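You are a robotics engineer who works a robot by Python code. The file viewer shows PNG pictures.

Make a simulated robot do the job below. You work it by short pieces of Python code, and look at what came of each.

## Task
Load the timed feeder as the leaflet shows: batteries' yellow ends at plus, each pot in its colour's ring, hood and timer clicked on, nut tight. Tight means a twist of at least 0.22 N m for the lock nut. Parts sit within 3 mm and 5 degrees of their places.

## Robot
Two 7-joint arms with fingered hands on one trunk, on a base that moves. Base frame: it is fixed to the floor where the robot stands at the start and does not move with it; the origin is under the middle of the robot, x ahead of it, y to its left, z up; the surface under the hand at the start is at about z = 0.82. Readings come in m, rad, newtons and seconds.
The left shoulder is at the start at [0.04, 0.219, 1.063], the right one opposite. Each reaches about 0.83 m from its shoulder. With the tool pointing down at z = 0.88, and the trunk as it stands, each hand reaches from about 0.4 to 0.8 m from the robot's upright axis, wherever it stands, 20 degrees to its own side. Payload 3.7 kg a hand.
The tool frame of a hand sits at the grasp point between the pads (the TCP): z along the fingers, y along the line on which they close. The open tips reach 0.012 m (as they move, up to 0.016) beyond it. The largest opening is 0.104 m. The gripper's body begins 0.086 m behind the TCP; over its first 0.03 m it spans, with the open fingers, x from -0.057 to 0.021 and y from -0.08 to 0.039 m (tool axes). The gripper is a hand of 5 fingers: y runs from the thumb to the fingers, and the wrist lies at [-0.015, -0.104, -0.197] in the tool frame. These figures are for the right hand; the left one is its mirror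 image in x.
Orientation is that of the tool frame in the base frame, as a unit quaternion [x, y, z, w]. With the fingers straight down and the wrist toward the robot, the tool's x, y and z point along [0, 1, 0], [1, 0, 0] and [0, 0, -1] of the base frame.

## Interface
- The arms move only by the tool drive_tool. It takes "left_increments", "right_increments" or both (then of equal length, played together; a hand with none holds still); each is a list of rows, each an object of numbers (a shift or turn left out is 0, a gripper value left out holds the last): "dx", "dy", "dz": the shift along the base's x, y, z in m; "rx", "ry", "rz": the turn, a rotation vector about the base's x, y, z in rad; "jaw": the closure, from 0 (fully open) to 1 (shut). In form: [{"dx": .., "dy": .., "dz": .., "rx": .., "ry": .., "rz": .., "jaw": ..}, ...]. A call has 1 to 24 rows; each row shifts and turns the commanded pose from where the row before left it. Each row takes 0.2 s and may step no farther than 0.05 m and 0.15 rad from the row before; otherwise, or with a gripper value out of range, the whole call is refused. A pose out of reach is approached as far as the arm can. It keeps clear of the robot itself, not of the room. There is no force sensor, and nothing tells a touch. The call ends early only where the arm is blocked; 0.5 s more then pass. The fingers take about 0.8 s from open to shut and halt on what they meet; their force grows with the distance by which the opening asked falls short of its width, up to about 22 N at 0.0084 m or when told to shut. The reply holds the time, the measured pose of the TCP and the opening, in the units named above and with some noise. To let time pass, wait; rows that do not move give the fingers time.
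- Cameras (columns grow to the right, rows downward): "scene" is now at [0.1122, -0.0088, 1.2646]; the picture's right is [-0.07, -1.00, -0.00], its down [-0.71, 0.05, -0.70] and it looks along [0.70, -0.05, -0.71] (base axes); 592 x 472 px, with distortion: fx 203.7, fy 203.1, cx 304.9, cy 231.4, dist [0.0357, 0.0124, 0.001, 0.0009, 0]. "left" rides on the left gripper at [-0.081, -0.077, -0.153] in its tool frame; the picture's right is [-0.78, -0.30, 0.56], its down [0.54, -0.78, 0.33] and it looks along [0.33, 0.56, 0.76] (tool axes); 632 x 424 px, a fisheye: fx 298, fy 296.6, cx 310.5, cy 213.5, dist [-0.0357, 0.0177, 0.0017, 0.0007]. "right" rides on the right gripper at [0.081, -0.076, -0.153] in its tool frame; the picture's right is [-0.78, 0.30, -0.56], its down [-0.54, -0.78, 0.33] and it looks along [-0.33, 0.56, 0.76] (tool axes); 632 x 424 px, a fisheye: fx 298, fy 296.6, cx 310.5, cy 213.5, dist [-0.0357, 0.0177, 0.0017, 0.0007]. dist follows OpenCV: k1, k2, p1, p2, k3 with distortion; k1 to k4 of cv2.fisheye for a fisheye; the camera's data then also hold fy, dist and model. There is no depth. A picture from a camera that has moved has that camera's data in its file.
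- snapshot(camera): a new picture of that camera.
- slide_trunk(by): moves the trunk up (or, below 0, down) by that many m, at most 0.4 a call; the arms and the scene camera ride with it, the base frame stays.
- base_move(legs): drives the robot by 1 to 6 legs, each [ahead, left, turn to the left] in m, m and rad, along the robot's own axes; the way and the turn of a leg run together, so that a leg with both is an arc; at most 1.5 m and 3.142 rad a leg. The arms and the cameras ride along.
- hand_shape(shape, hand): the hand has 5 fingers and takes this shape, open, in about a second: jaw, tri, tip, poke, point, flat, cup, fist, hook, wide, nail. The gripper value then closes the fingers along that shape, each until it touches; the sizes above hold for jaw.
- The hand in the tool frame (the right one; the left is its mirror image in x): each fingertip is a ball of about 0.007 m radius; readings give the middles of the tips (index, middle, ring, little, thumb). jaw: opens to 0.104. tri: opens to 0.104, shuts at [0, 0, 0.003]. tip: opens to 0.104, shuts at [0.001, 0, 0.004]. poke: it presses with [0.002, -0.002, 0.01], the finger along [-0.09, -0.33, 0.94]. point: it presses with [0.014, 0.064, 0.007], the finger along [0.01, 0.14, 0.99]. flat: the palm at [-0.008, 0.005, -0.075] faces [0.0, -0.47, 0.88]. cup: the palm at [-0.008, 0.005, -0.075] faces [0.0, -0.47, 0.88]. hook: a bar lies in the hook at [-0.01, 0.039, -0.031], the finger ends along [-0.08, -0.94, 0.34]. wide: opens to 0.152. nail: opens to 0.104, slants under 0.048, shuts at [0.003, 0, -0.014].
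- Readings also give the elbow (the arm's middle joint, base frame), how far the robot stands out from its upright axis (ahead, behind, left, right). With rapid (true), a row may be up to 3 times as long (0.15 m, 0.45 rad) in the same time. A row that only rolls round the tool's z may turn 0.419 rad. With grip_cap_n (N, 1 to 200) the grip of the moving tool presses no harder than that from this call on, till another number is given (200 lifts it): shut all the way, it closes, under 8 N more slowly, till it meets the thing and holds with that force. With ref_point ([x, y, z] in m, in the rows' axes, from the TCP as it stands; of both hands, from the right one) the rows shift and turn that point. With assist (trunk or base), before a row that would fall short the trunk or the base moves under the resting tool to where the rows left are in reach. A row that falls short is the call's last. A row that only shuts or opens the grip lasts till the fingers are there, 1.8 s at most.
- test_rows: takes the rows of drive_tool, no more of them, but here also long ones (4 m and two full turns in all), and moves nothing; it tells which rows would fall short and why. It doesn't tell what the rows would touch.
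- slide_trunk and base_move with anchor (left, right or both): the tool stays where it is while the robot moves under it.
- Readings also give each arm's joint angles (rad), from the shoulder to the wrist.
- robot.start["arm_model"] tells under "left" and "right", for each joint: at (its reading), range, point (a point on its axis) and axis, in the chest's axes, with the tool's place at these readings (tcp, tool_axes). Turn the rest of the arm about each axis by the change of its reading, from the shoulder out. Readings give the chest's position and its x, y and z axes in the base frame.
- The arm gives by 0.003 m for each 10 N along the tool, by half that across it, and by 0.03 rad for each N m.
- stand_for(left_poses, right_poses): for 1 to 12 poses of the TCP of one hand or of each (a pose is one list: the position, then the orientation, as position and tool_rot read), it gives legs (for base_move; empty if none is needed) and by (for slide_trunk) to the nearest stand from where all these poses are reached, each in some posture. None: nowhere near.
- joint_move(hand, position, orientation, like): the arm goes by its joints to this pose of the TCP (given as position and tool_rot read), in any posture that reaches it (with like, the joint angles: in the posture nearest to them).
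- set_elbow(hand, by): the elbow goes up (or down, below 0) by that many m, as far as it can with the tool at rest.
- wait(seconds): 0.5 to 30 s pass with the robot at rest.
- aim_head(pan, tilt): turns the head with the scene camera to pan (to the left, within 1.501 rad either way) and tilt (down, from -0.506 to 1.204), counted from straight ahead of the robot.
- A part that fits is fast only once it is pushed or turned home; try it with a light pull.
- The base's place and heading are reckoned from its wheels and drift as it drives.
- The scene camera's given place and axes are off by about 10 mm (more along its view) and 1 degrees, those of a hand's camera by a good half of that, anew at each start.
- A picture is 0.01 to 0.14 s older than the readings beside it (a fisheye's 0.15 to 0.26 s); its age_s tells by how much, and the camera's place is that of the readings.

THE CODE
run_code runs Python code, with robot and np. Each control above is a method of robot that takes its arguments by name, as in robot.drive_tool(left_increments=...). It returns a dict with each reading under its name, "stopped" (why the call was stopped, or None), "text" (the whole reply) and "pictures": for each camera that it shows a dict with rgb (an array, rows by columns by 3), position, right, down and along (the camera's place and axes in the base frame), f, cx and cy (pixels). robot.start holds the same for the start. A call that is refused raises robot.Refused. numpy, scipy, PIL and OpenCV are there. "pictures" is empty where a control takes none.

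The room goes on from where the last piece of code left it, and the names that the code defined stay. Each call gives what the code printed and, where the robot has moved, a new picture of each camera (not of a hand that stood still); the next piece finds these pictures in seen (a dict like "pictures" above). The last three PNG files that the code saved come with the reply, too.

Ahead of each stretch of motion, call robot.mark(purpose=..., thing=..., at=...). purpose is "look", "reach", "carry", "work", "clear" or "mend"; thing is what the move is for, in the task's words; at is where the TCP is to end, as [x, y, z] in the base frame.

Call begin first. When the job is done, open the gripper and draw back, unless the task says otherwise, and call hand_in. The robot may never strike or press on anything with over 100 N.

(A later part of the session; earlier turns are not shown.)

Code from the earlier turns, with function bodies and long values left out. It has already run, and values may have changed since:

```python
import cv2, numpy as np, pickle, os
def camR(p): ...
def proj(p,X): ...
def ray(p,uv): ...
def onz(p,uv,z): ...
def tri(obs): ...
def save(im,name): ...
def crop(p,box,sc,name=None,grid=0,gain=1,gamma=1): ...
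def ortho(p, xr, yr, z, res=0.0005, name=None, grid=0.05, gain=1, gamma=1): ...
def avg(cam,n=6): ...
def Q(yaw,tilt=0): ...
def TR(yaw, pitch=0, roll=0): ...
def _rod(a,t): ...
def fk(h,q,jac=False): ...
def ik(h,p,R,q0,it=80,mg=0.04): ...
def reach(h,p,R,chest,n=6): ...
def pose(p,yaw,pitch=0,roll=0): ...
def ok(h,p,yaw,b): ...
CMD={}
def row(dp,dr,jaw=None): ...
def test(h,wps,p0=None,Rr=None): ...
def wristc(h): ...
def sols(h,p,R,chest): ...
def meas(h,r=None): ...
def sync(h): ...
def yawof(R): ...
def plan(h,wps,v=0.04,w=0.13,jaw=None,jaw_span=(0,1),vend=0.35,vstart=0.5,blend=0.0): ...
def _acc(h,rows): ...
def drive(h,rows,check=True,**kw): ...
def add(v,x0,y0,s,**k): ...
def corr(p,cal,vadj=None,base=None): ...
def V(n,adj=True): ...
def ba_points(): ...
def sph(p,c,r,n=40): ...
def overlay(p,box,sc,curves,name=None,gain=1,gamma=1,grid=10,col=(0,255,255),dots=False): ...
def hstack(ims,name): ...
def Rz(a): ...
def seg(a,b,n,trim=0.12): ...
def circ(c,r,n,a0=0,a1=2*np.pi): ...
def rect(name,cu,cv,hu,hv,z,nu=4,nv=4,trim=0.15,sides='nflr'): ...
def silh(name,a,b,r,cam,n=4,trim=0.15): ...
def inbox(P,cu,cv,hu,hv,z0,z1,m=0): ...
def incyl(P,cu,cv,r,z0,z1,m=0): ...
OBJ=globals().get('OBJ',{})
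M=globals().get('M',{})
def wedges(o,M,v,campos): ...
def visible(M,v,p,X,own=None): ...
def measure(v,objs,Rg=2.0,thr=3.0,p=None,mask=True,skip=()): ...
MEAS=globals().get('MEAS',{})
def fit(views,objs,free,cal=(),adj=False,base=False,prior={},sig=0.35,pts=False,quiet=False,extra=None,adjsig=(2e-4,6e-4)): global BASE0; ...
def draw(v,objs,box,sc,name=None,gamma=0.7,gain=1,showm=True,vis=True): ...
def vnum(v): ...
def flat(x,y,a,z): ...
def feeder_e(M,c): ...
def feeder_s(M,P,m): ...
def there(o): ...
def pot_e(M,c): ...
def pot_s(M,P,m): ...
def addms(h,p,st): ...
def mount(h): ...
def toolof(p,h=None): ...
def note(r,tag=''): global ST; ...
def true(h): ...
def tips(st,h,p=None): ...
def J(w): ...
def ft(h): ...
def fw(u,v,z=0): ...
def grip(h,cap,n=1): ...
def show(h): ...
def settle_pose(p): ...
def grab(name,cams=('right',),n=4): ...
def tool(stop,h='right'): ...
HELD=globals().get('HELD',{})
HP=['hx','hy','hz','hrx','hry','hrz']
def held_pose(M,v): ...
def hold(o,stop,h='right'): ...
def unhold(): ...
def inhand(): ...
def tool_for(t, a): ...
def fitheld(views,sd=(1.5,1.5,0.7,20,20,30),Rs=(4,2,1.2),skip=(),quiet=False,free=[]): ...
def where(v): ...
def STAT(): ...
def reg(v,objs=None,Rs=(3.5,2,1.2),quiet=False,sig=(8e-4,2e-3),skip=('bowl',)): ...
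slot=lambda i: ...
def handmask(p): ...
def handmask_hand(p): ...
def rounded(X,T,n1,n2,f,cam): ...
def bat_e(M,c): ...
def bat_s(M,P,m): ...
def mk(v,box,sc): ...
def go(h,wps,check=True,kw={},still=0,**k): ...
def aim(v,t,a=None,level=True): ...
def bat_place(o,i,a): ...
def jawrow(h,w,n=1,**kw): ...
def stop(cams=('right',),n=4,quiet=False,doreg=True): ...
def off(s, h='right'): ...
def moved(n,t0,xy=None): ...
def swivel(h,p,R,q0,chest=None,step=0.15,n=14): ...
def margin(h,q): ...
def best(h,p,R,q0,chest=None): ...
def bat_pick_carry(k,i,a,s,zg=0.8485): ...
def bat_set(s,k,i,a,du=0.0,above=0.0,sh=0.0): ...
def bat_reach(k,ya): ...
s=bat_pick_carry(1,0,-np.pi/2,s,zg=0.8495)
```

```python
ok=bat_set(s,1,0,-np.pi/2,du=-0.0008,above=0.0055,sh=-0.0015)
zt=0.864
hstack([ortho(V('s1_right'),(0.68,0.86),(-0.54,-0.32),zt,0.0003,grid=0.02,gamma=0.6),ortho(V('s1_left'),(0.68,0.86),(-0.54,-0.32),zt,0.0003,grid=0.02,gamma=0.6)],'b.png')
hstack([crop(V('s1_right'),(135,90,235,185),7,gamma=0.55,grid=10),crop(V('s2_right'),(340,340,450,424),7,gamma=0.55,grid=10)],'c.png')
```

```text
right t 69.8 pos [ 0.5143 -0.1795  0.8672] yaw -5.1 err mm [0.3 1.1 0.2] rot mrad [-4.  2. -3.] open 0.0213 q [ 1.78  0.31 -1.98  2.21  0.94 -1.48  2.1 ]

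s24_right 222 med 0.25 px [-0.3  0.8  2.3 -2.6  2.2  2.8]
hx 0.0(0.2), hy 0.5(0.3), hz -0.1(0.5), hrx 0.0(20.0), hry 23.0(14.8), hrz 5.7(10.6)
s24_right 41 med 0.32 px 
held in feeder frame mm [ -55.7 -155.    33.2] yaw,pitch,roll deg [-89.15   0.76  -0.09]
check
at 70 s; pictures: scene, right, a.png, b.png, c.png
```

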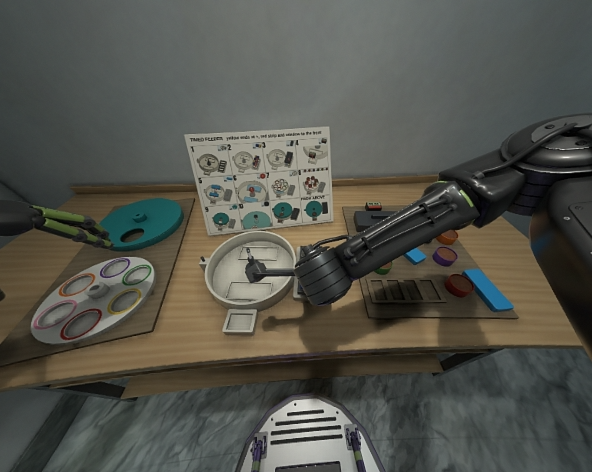

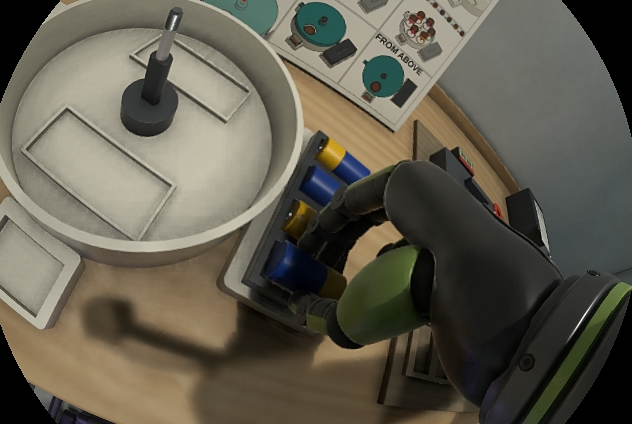

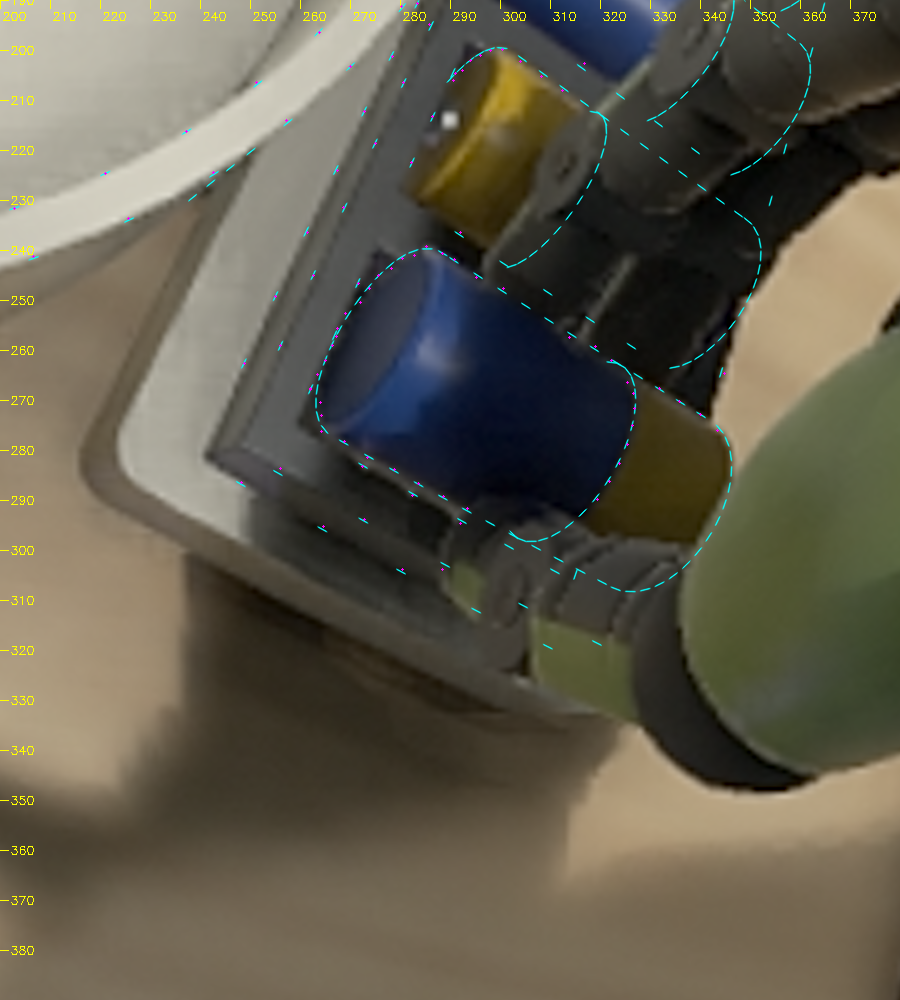

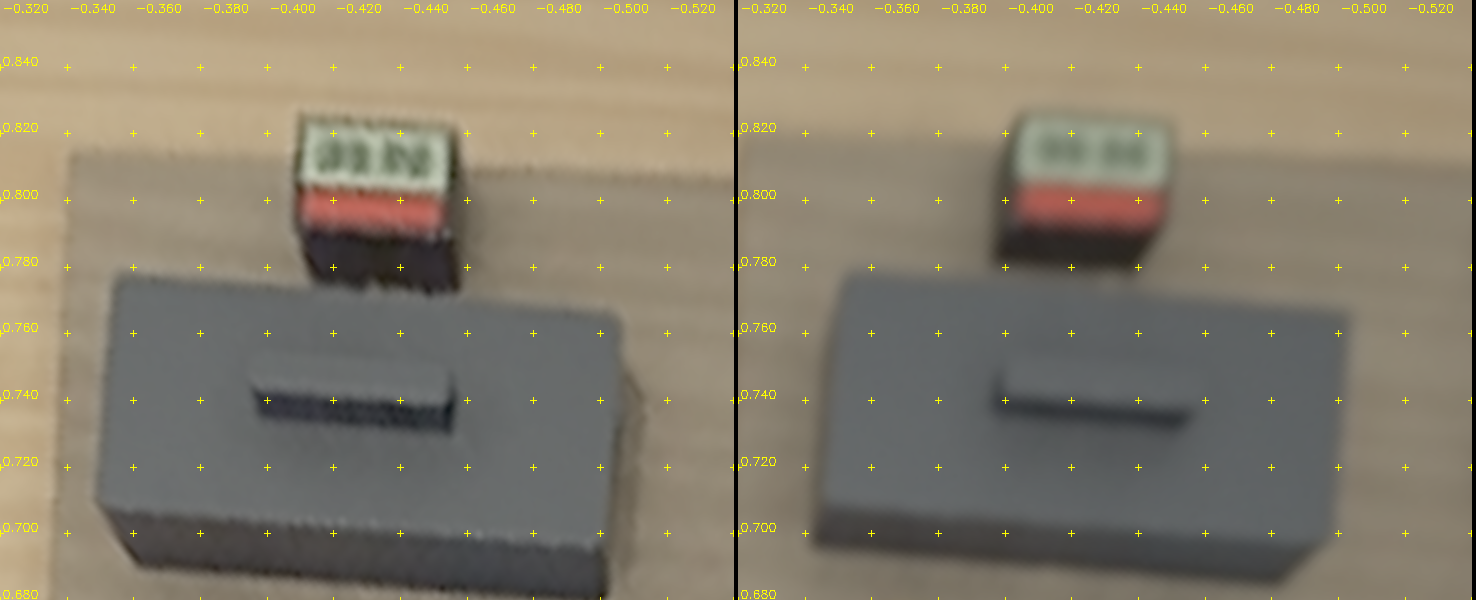

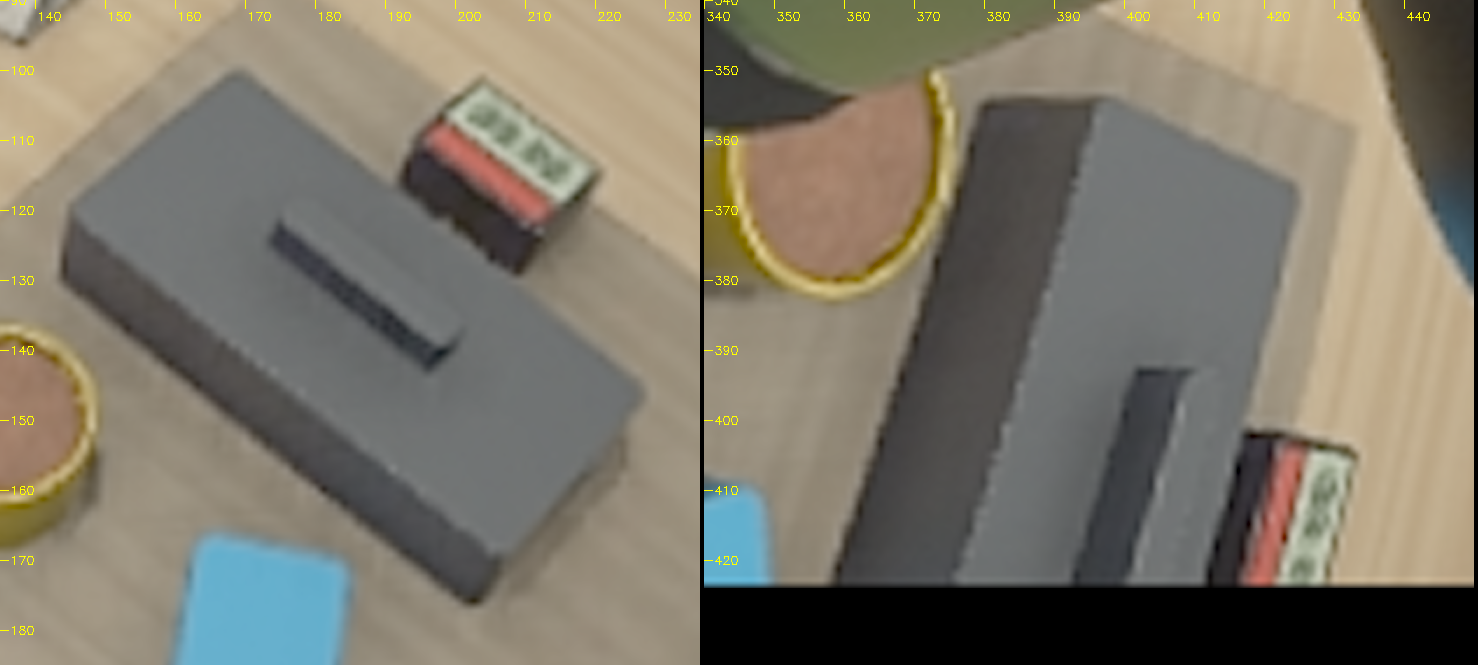

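```python
p0,Rc=CMD['right']; d=Rz(M['fa'])@[0.0005,-0.0004,0]
drive('right',[row(d+[0,0,-0.0025],(0,0,0)),row((0,0,0),(0,0,0))])
robot.mark(purpose='clear',thing='battery',at=[float(x) for x in p0+[0,0,0.04]])
drive('right',[row(Rz(M['fa'])@[-0.0015,0,0],(0,0,0),J(0.0265)),row((0,0,0),(0,0,0)),row((0,0,0),(0,0,0)),row((0,0,0),(0,0,0))],check=False); ft('right')
bat_place('bat1',0,-np.pi/2)
s=stop()
mod2=r'''
def box_e(nm,hu,hv,z0,z1,f,cam,nu,nv,cu=0,cv=0,fr=None,crease=True,nz=3):
    """box with fillet f on the top and bottom edges and fr on the upright ones"""
    fr=f if fr is None else fr; E={}; Z=np.array([0,0,1.])
    for k,(a,b,n,c) in {'n':((-hu,-hv),(-hu,hv),(-1,0),nv),'f':((hu,-hv),(hu,hv),(1,0),nv),'l':((-hu,hv),(hu,hv),(0,1),nu),'r':((-hu,-hv),(hu,-hv),(0,-1),nu)}.items():
        n=np.array(n+(0,),float); tr=0.13
        for lv,z,nz_ in (('t',z1,Z),('b',z0,-Z)):
            X,T=seg((a[0]+cu,a[1]+cv,z),(b[0]+cu,b[1]+cv,z),c,tr); N1=np.tile(n,(c,1)); N2=np.tile(nz_,(c,1))
            P,T=rounded(X,T,N1,N2,f,cam); E[nm+lv+k]=(P,T)
            if lv=='t' and crease:
                front=((cam-X)@n>0.01)&((cam-X)@Z>0.01)
                E[nm+'c'+k]=(np.where(front[:,None],X-(N1+N2)*f*0.293,X-(N1+N2)*max(f,0.002)),T)
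    for i,(su,sv) in enumerate(((1,1),(1,-1),(-1,1),(-1,-1))):
        X,T=seg((cu+su*hu,cv+sv*hv,z0),(cu+su*hu,cv+sv*hv,z1),nz,0.25)
        E[nm+'v%d'%i]=rounded(X,T,np.tile([su,0,0.],(nz,1)),np.tile([0,sv,0.],(nz,1)),fr,cam)
    return E
def box_s(P,hu,hv,z0,z1,f,m,cu=0,cv=0):
    q=np.maximum(np.abs(P-[cu,cv,(z0+z1)/2])-[hu-f,hv-f,(z1-z0)/2-f],0)
    return np.linalg.norm(q,axis=-1)<f+m
def hood_e(M,c):
    E=box_e('h',M['Hu'],M['Hv'],0,M['Hh'],M['Hf'],c,14,7,nz=4)
    R=box_e('r',M['Ru'],M['Rv'],M['Hh']-0.002,M['Hh']+M['Rh'],M['Hf'],c,6,2,nz=2)
    E.update({k:v for k,v in R.items() if not k.startswith('rb')})
    E.update(rect('rb',0,0,M['Ru'],M['Rv'],M['Hh'],6,2,0.15)); return E
def hood_s(M,P,m): return box_s(P,M['Hu'],M['Hv'],0,M['Hh'],M['Hf'],m)|box_s(P,M['Ru'],M['Rv'],M['Hh']-0.003,M['Hh']+M['Rh'],M['Hf'],m)
OBJ['hood']=dict(pose=flat('Hx','Hy','Ha',lambda M:M['z0']+M['zm']),edges=hood_e,solid=hood_s,views=there('hood'))
'''
exec(mod2)
M.update(Hx=0.7365,Hy=-0.4265,Ha=np.radians(-94.5),Hu=0.0775,Hv=0.0355,Hh=0.031,Hf=0.001,Ru=0.03,Rv=0.006,Rh=0.012)
HV=['s0_right','s1_right','s2_right','s10_right','s13_right','s17_right','s0_left','s1_left','s0_scene','s1_scene','s12_scene']
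for Rg in (4,2.5,1.5,1.2):
    for v in HV: MEAS[v]=measure(v,STAT(),Rg,skip=('bowl',))
    fit(HV,['hood'],['Hx','Hy','Ha','Hu','Hv','Hh','Ru','Rv','Rh'],quiet=Rg>1.3)
hstack([draw('s1_right',['hood'],(135,90,235,185),7,gamma=0.55),draw('s2_right',['hood'],(340,340,450,424),7,gamma=0.55)],'b.png')
hstack([draw('s0_right',['hood'],(235,80,335,170),7,gamma=0.55),draw('s17_right',['hood'],(0,15,120,200),4,gamma=0.55)],'c.png')
draw(s+'_right',STAT(),(200,130,380,350),5,'a.png')
```

```text
right t 70.6 pos [ 0.5138 -0.1785  0.867 ] yaw -4.9 err mm [-0.7  2.6  2.5] rot mrad [-1. -1. -1.] open 0.0213 q [ 1.78  0.31 -1.98  2.21  0.93 -1.48  2.11]
right t 71.9 pos [ 0.5144 -0.18    0.867 ] yaw -5.1 err mm [1.4 0.9 2.5] rot mrad [-1. -1. -3.] open 0.0257 q [ 1.78  0.31 -1.98  2.22  0.93 -1.48  2.11]
tips [[8.1, 19.3, 3.2], [-8.8, 18.7, 3.5], [-25.3, -4.2, -65.9], [-36.8, -5.6, -70.8], [-0.9, -20.7, 3.1]]

s25_right 259 med 0.23 px [-0.1  0.8 -0.3 -2.2 -0.6  0.4]
Hx 740.0(0.1), Hy -426.7(0.1), Ha -1654.6(1.3), Hu 77.6(0.1), Hv 36.4(0.1), Hh 30.4(0.1), Ru 30.0(0.1), Rv 2.6(0.2), Rh 8.2(0.2)
s0_right 95 med 0.15 px 
s1_right 100 med 0.30 px 
s2_right 50 med 0.19 px 
s10_right 17 med 0.26 px 
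s13_right 16 med 0.25 px 
s17_right 29 med 0.12 px 
s0_left 91 med 0.28 px 
s1_left 86 med 0.16 px 
s0_scene 98 med 0.22 px 
s1_scene 102 med 0.20 px 
s12_scene 3 med 0.53 px
at 72 s; pictures: scene, right, b.png, c.png, a.png
```

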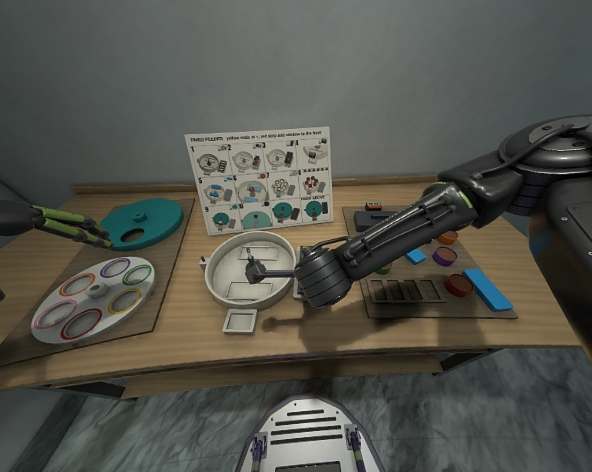

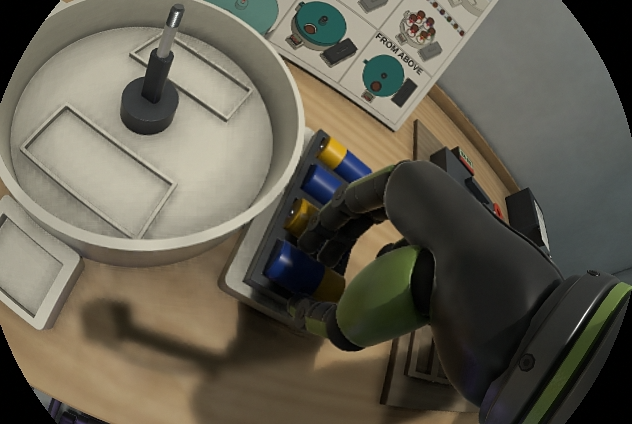

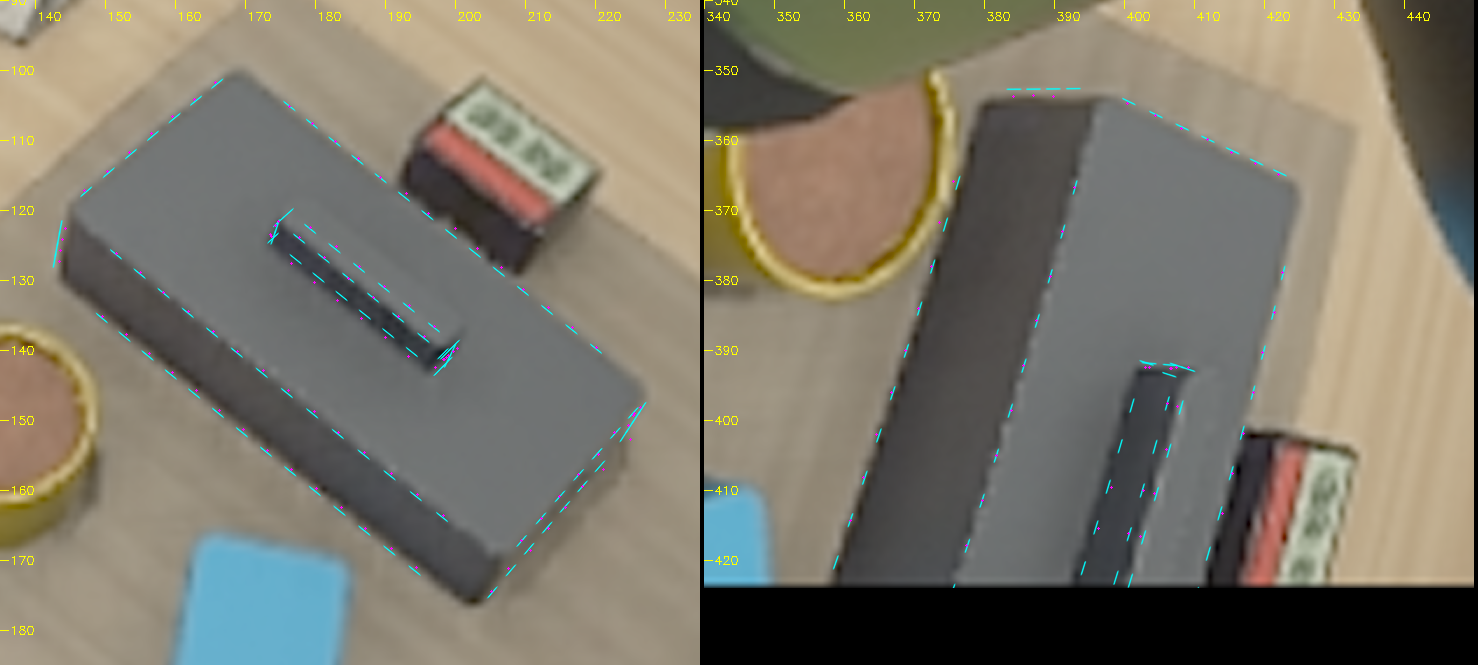

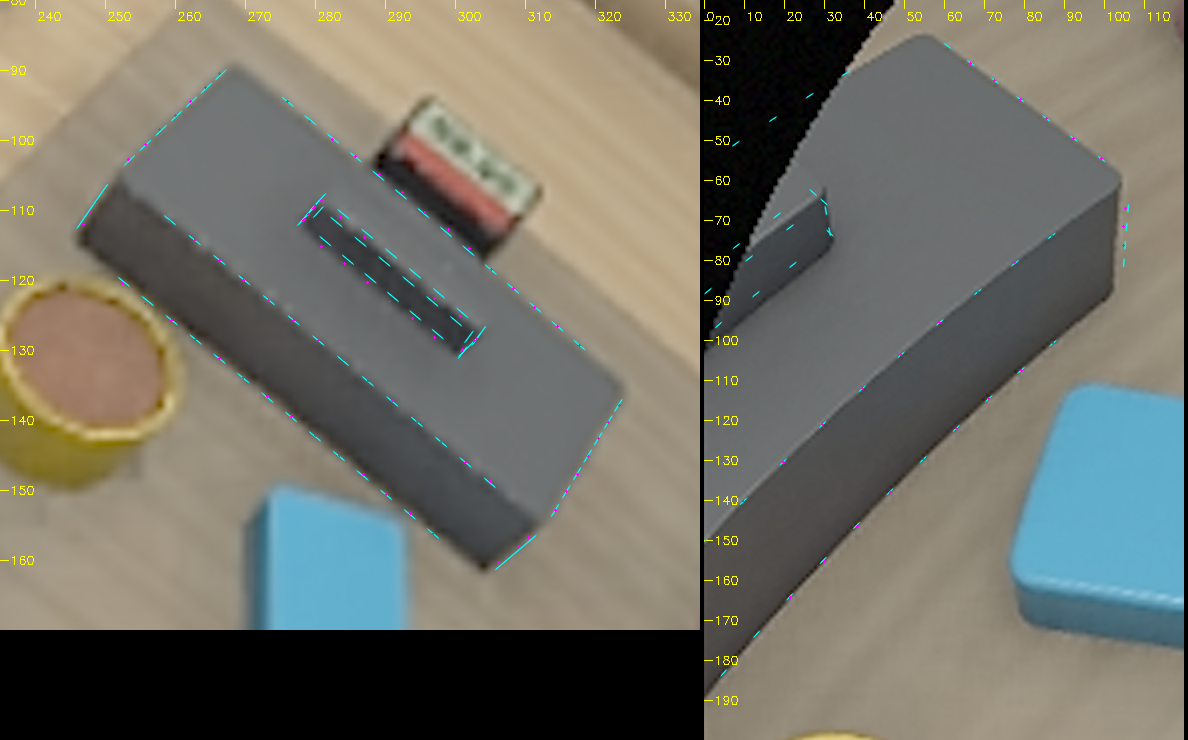

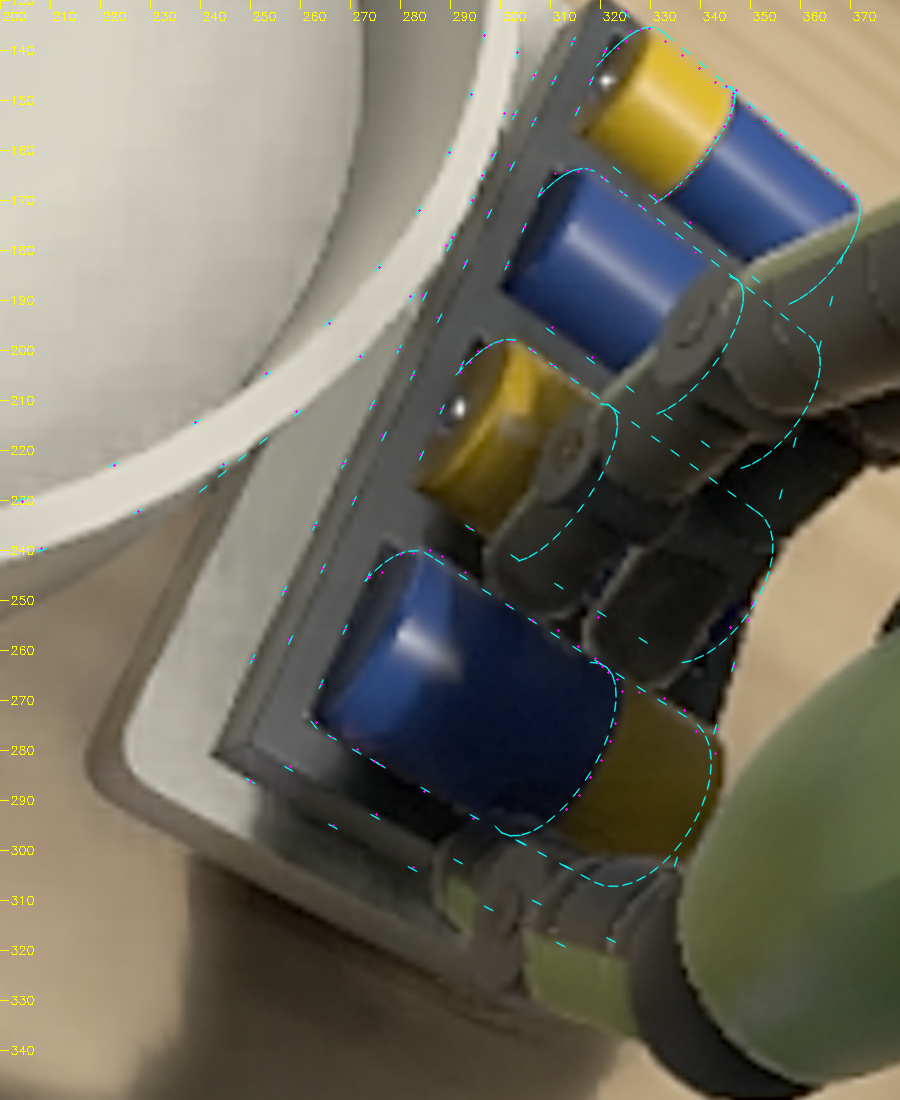

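```python
mod2=mod2.replace("box_e('h',M['Hu'],M['Hv'],0,M['Hh'],M['Hf'],c,14,7,nz=4)","box_e('h',M['Hu'],M['Hv'],0,M['Hh'],M['Hf'],c,16,8,nz=4,fr=M['Hr4'])").replace("E.update({k:v for k,v in R.items() if not k.startswith('rb')})","E.update({k:v for k,v in R.items() if k.startswith('rc')})")
exec(mod2); M.update(Hr4=0.004,Rv=0.006,Rh=0.012)
for v in MEAS: MEAS[v]=[m for m in MEAS[v] if m[0]!='hood']
ya=np.degrees(M['Ha'])+90; p0,Rc=CMD['right']; hp=np.array([M['Hx'],M['Hy'],0])
robot.mark(purpose='reach',thing='hood',at=[M['Hx'],M['Hy'],0.871])
r=go('right',[(p0+[0,0,0.03],Rc),(np.r_[p0[:2]+[0.015,-0.02],0.93],TR(ya)),(hp+[-0.012,0.012,0.93],TR(ya)),(hp+[0,0,0.90],TR(ya))],v=0.036,blend=0.7,still=2); ft('right')
s=stop(('right','scene'))
HV2=HV+[s+'_right']
for Rg in (2.5,1.5,1.2):
    for v in HV2: MEAS[v]=measure(v,STAT(),Rg,skip=('bowl',))
    fit(HV2,['hood'],['Hx','Hy','Ha','Hu','Hv','Hh','Hr4','Ru','Rv','Rh'],quiet=Rg>1.3)
print(off(s)); draw(s+'_right',STAT(),(170,130,420,424),4.5,'a.png',gamma=0.55); draw(s+'_scene',STAT(),(280,235,340,305),12,'c.png',showm=False)
```

```text
right t 75.0 pos [ 0.7403 -0.4267  0.8998] yaw -4.8 err mm [ 0.3 -0.  -0.2] rot mrad [-3.  0.  0.] open 0.0279 q [ 1.82  0.8  -2.02  1.51  1.22 -0.88  0.99]
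tips [[8.1, 20.0, 4.0], [-9.5, 19.9, 3.7], [-25.0, -7.3, -56.6], [-36.0, -7.6, -61.5], [0.2, -21.6, 3.4]]

s26_right 148 med 0.22 px [-1.1 -0.1  0.2  0.3  0.9  1.2]

s26_scene 840 med 0.17 px [-0.2  0.3  0.3  0.   0.2 -0.2]
Hx 740.0(0.1), Hy -426.6(0.1), Ha -1654.3(0.9), Hu 77.8(0.1), Hv 36.4(0.1), Hh 30.4(0.1), Hr4 6.7(0.8), Ru 29.2(0.1), Rv 5.5(0.2), Rh 12.7(0.2)
s0_right 79 med 0.11 px 
s1_right 92 med 0.26 px 
s2_right 47 med 0.21 px 
s10_right 17 med 0.31 px 
s13_right 17 med 0.24 px 
s17_right 29 med 0.11 px 
s0_left 87 med 0.12 px 
s1_left 87 med 0.14 px 
s0_scene 83 med 0.18 px 
s1_scene 91 med 0.09 px 
s12_scene 2 med 0.39 px 
s26_right 66 med 0.25 px 
[-0.00060837  0.00029748 -0.00021118]
at 75 s; pictures: scene, right, a.png, c.png
```

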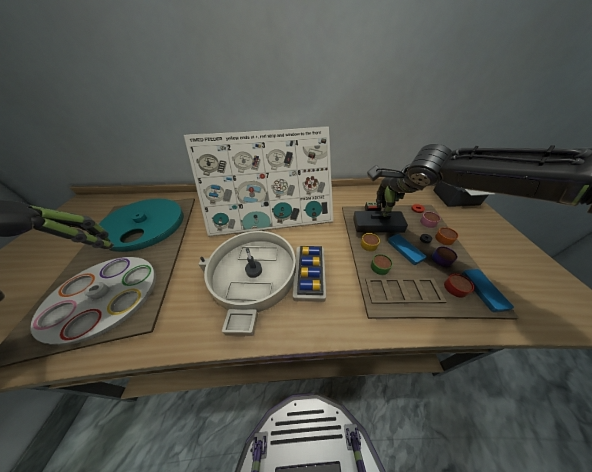

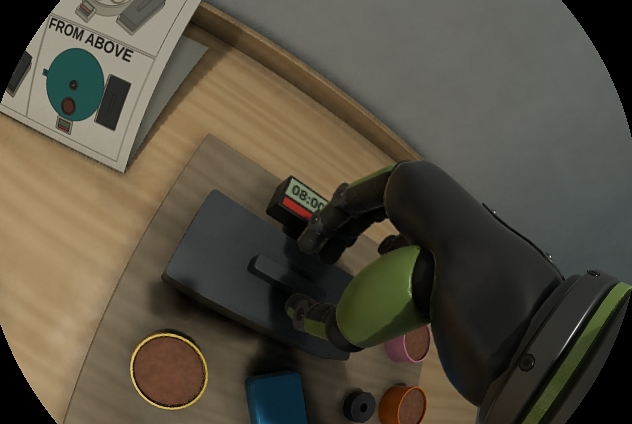

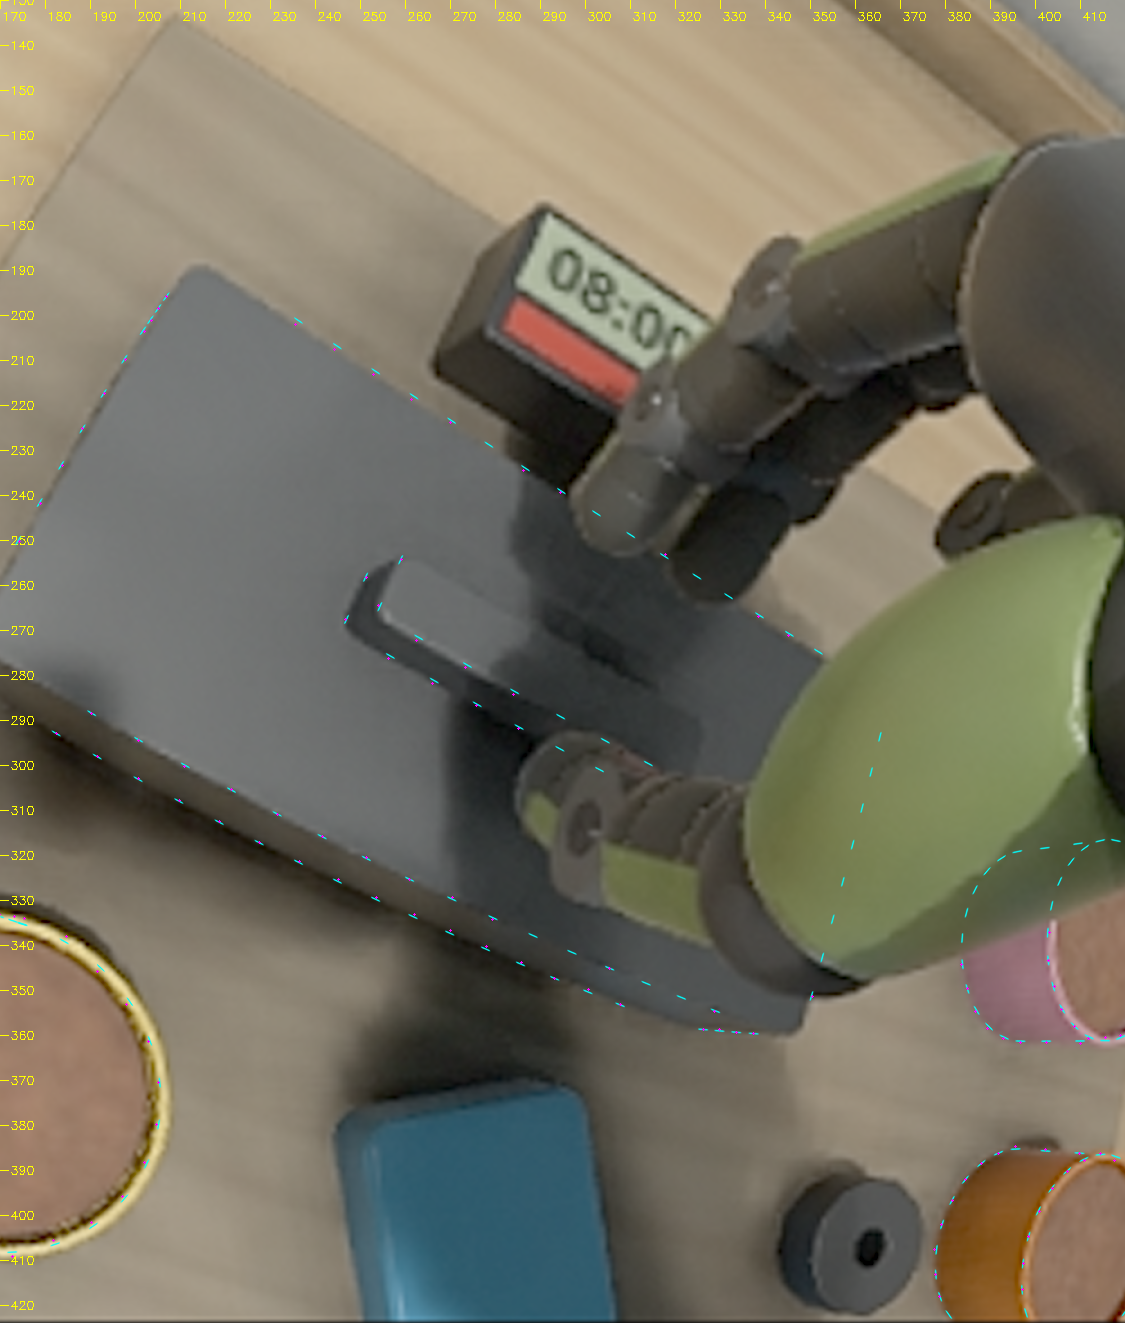

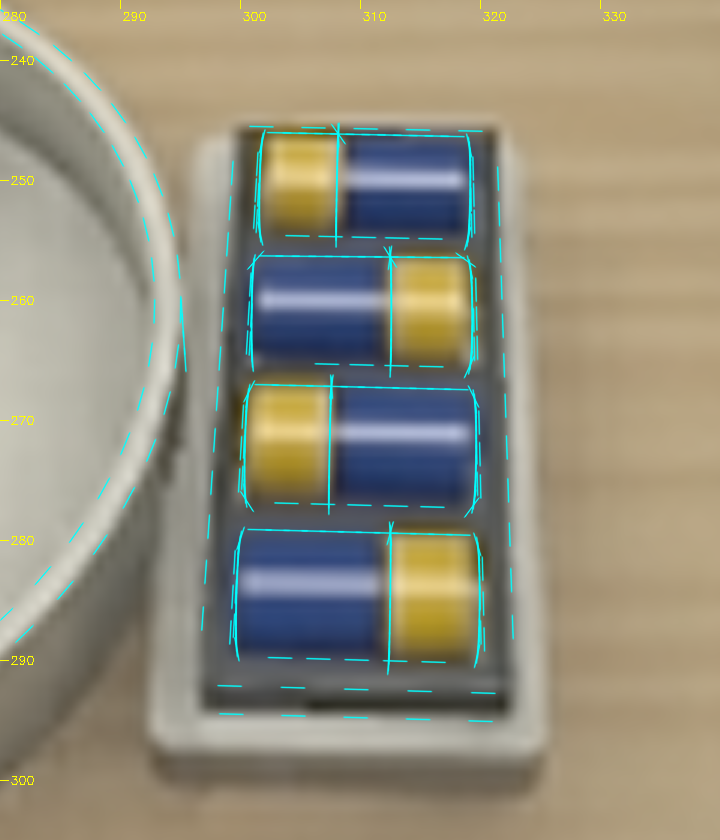

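```python
Rc=CMD['right'][1]; g=np.array([M['Hx'],M['Hy'],0.8702])-off(s)*[0.6,0.6,0.5]
r=go('right',[(g,Rc)],v=0.014,jaw=J(0.020)); ft('right')
grip('right',20)
s=stop(doreg=False); reg(s+'_right'); hold('hood',s); fitheld([s+'_right'],sd=(1.5,1.5,0.4,5,5,30))
tp,tR=tool_for(fw(M['bu'],M['bv'],0.0377+0.008),M['fa']); y1=yawof(tR); print(tp,y1)
robot.mark(purpose='carry',thing='hood',at=[float(x) for x in tp-[0,0,0.034]])
r=go('right',[(g+[0,0,0.04],Rc)],v=0.016,vend=0.5,still=1); ft('right')
s=stop(); fitheld([s+'_right'],sd=(1.5,1.5,0.7,20,20,30)); draw(s+'_right',list(OBJ),(150,130,420,424),4.5,'a.png',gamma=0.55)
```

```text
right t 76.3 pos [ 0.7422 -0.4243  0.8699] yaw -4.9 err mm [ 1.8  2.5 -0.4] rot mrad [-4. -4. -1.] open 0.0209 q [ 1.75  0.79 -2.03  1.49  1.16 -0.83  1.03]
tips [[8.2, 14.0, 1.9], [-8.9, 14.0, 2.0], [-25.1, -7.0, -59.2], [-36.7, -7.8, -64.8], [0.9, -10.9, 1.7]]
right t 77.0 pos [ 0.7424 -0.4238  0.8702] yaw -4.9 err mm [ 2.   3.  -0.1] rot mrad [ 0.  0. -2.] open 0.0148 q [ 1.75  0.79 -2.03  1.49  1.16 -0.83  1.03]
tips [[8.9, 12.2, 4.5], [-9.8, 12.5, 3.4], [-25.1, -5.7, -63.9], [-35.9, -6.3, -69.3], [0.3, -9.1, 0.9]]

s27_right 96 med 0.28 px [-0.2 -0.6  1.2  1.1  0.6 -3.6]
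in hand [-1.8 -1.8 43. ]
hx 1.2(0.1), hy -0.9(0.2), hz -0.1(0.3), hrx -2.5(4.5), hry -3.5(3.8), hrz -6.1(3.6)
s27_right 38 med 0.22 px 
[ 0.56936715 -0.18163955  0.91566534] 83.81980702714998
right t 78.2 pos [ 0.741  -0.4242  0.9103] yaw -4.9 err mm [ 0.6  2.6 -0. ] rot mrad [-3.  3. -2.] open 0.0134 q [ 1.84  0.8  -2.02  1.51  1.24 -0.9   0.97]
tips [[8.9, 12.2, 4.5], [-9.1, 12.3, 3.7], [-25.1, -4.0, -65.5], [-37.1, -5.1, -70.6], [1.6, -9.3, 1.4]]

s28_right 87 med 0.22 px [-0.5 -0.3 -1.3  3.1  0.8  0.6]
hx 0.5(0.1), hy 1.6(0.2), hz 0.3(0.3), hrx 14.4(10.4), hry -20.5(5.0), hrz 20.0(2.7)
s28_right 47 med 0.18 px
at 78 s; pictures: scene, right, a.png
```

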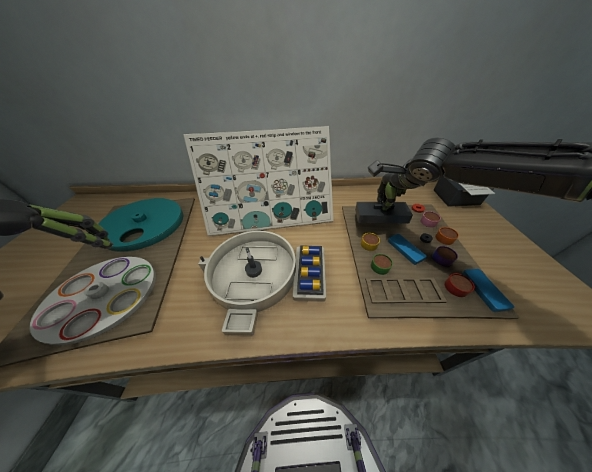

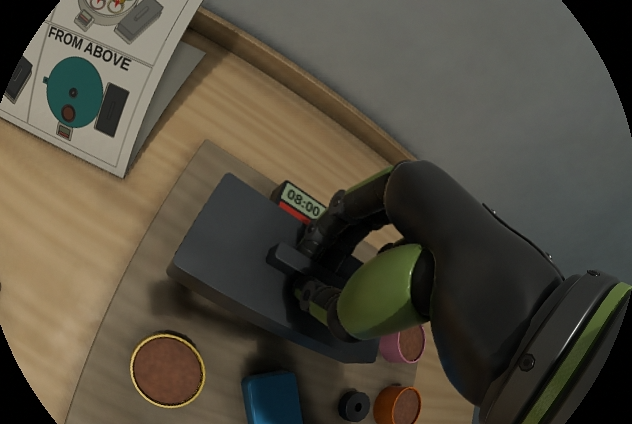

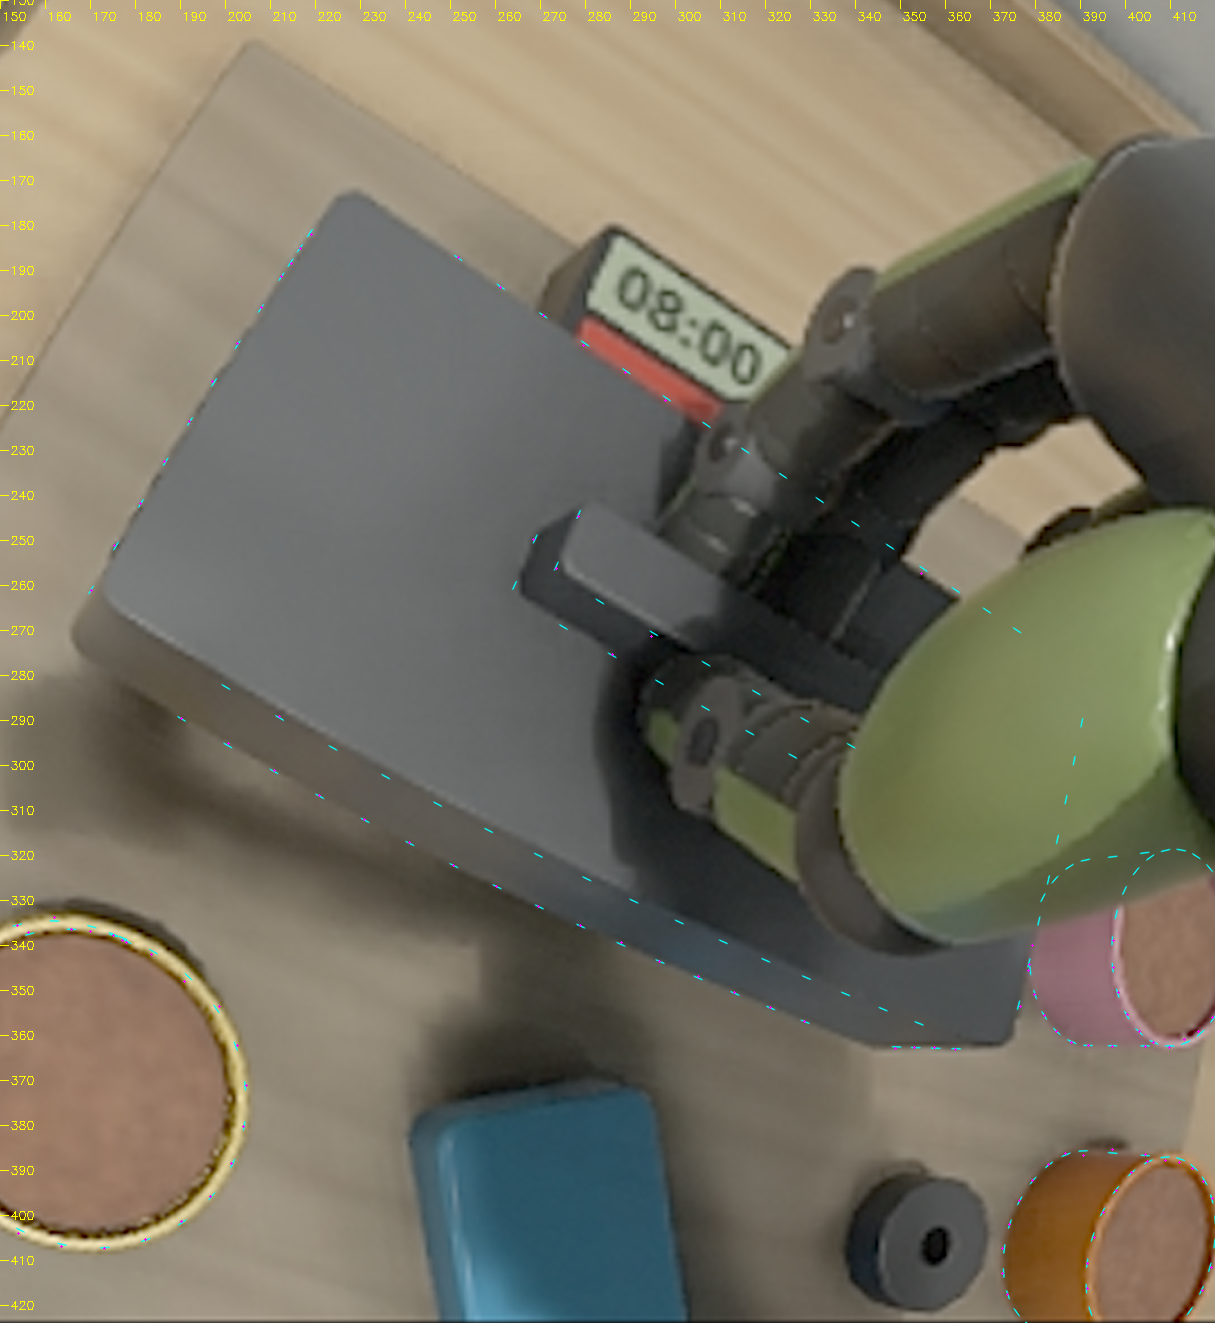

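```python
def rebase():
    t,R=inhand(); HELD['t']=t; HELD['R']=R.as_matrix()
    for k in HP: M[k]=0.
rebase()
tp,tR=tool_for(fw(M['bu'],M['bv'],0.0235+0.007),M['fa']); y1=yawof(tR); print(tp,y1,tR.apply([0,0,1]))
p0,Rc=CMD['right']
r=go('right',[(p0+[-0.02,0.015,0.025],TR(2)),(np.r_[tp[:2]+[0.004,-0.02],0.935],TR(y1-3)),(np.r_[tp[:2],0.92],tR),(tp,tR)],v=0.028,w=0.12,blend=0.6,still=2); ft('right')
s=stop(('right','scene')); fitheld([s+'_right',s+'_scene'],sd=(1.5,1.5,0.7,15,15,20)); where(s+'_right'); print(off(s))
draw(s+'_right',list(OBJ),(150,100,420,424),4,'a.png',gamma=0.55); draw(s+'_scene',list(OBJ),(270,215,350,310),11,'b.png',gamma=0.6)
```

```text
[ 0.56907808 -0.18494804  0.90084852] 85.3068675393695 [-0.01921834  0.01661115 -0.99967731]
right t 82.1 pos [ 0.5702 -0.1825  0.9005] yaw 85.5 err mm [ 1.1  2.4 -0.3] rot mrad [0. 2. 4.] open 0.0134 q [ 1.64  0.64 -1.75  1.75  1.94 -0.83 -0.53]
tips [[8.9, 12.2, 4.5], [-9.1, 12.3, 3.7], [-25.1, -4.0, -65.5], [-37.1, -5.1, -70.6], [1.6, -9.3, 1.4]]

s29_right 137 med 0.17 px [ 0.1 -0.6  0.4 -1.5  2.5  2.2]

s29_scene 393 med 0.11 px [-0.2  0.1 -0.   0.1 -0.1  0.1]
hx 0.1(0.1), hy -0.4(0.2), hz 0.3(0.3), hrx 36.6(4.3), hry 10.0(3.8), hrz 2.6(2.0)
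s29_right 65 med 0.12 px 
s29_scene 52 med 0.23 px 
held in feeder frame mm [-1.000e-01 -1.543e+02  3.010e+01] yaw,pitch,roll deg [ 0.29  0.82 -2.19]
[ 0.00046511  0.00180683 -0.00010966]
at 82 s; pictures: scene, right, a.png, b.png
```

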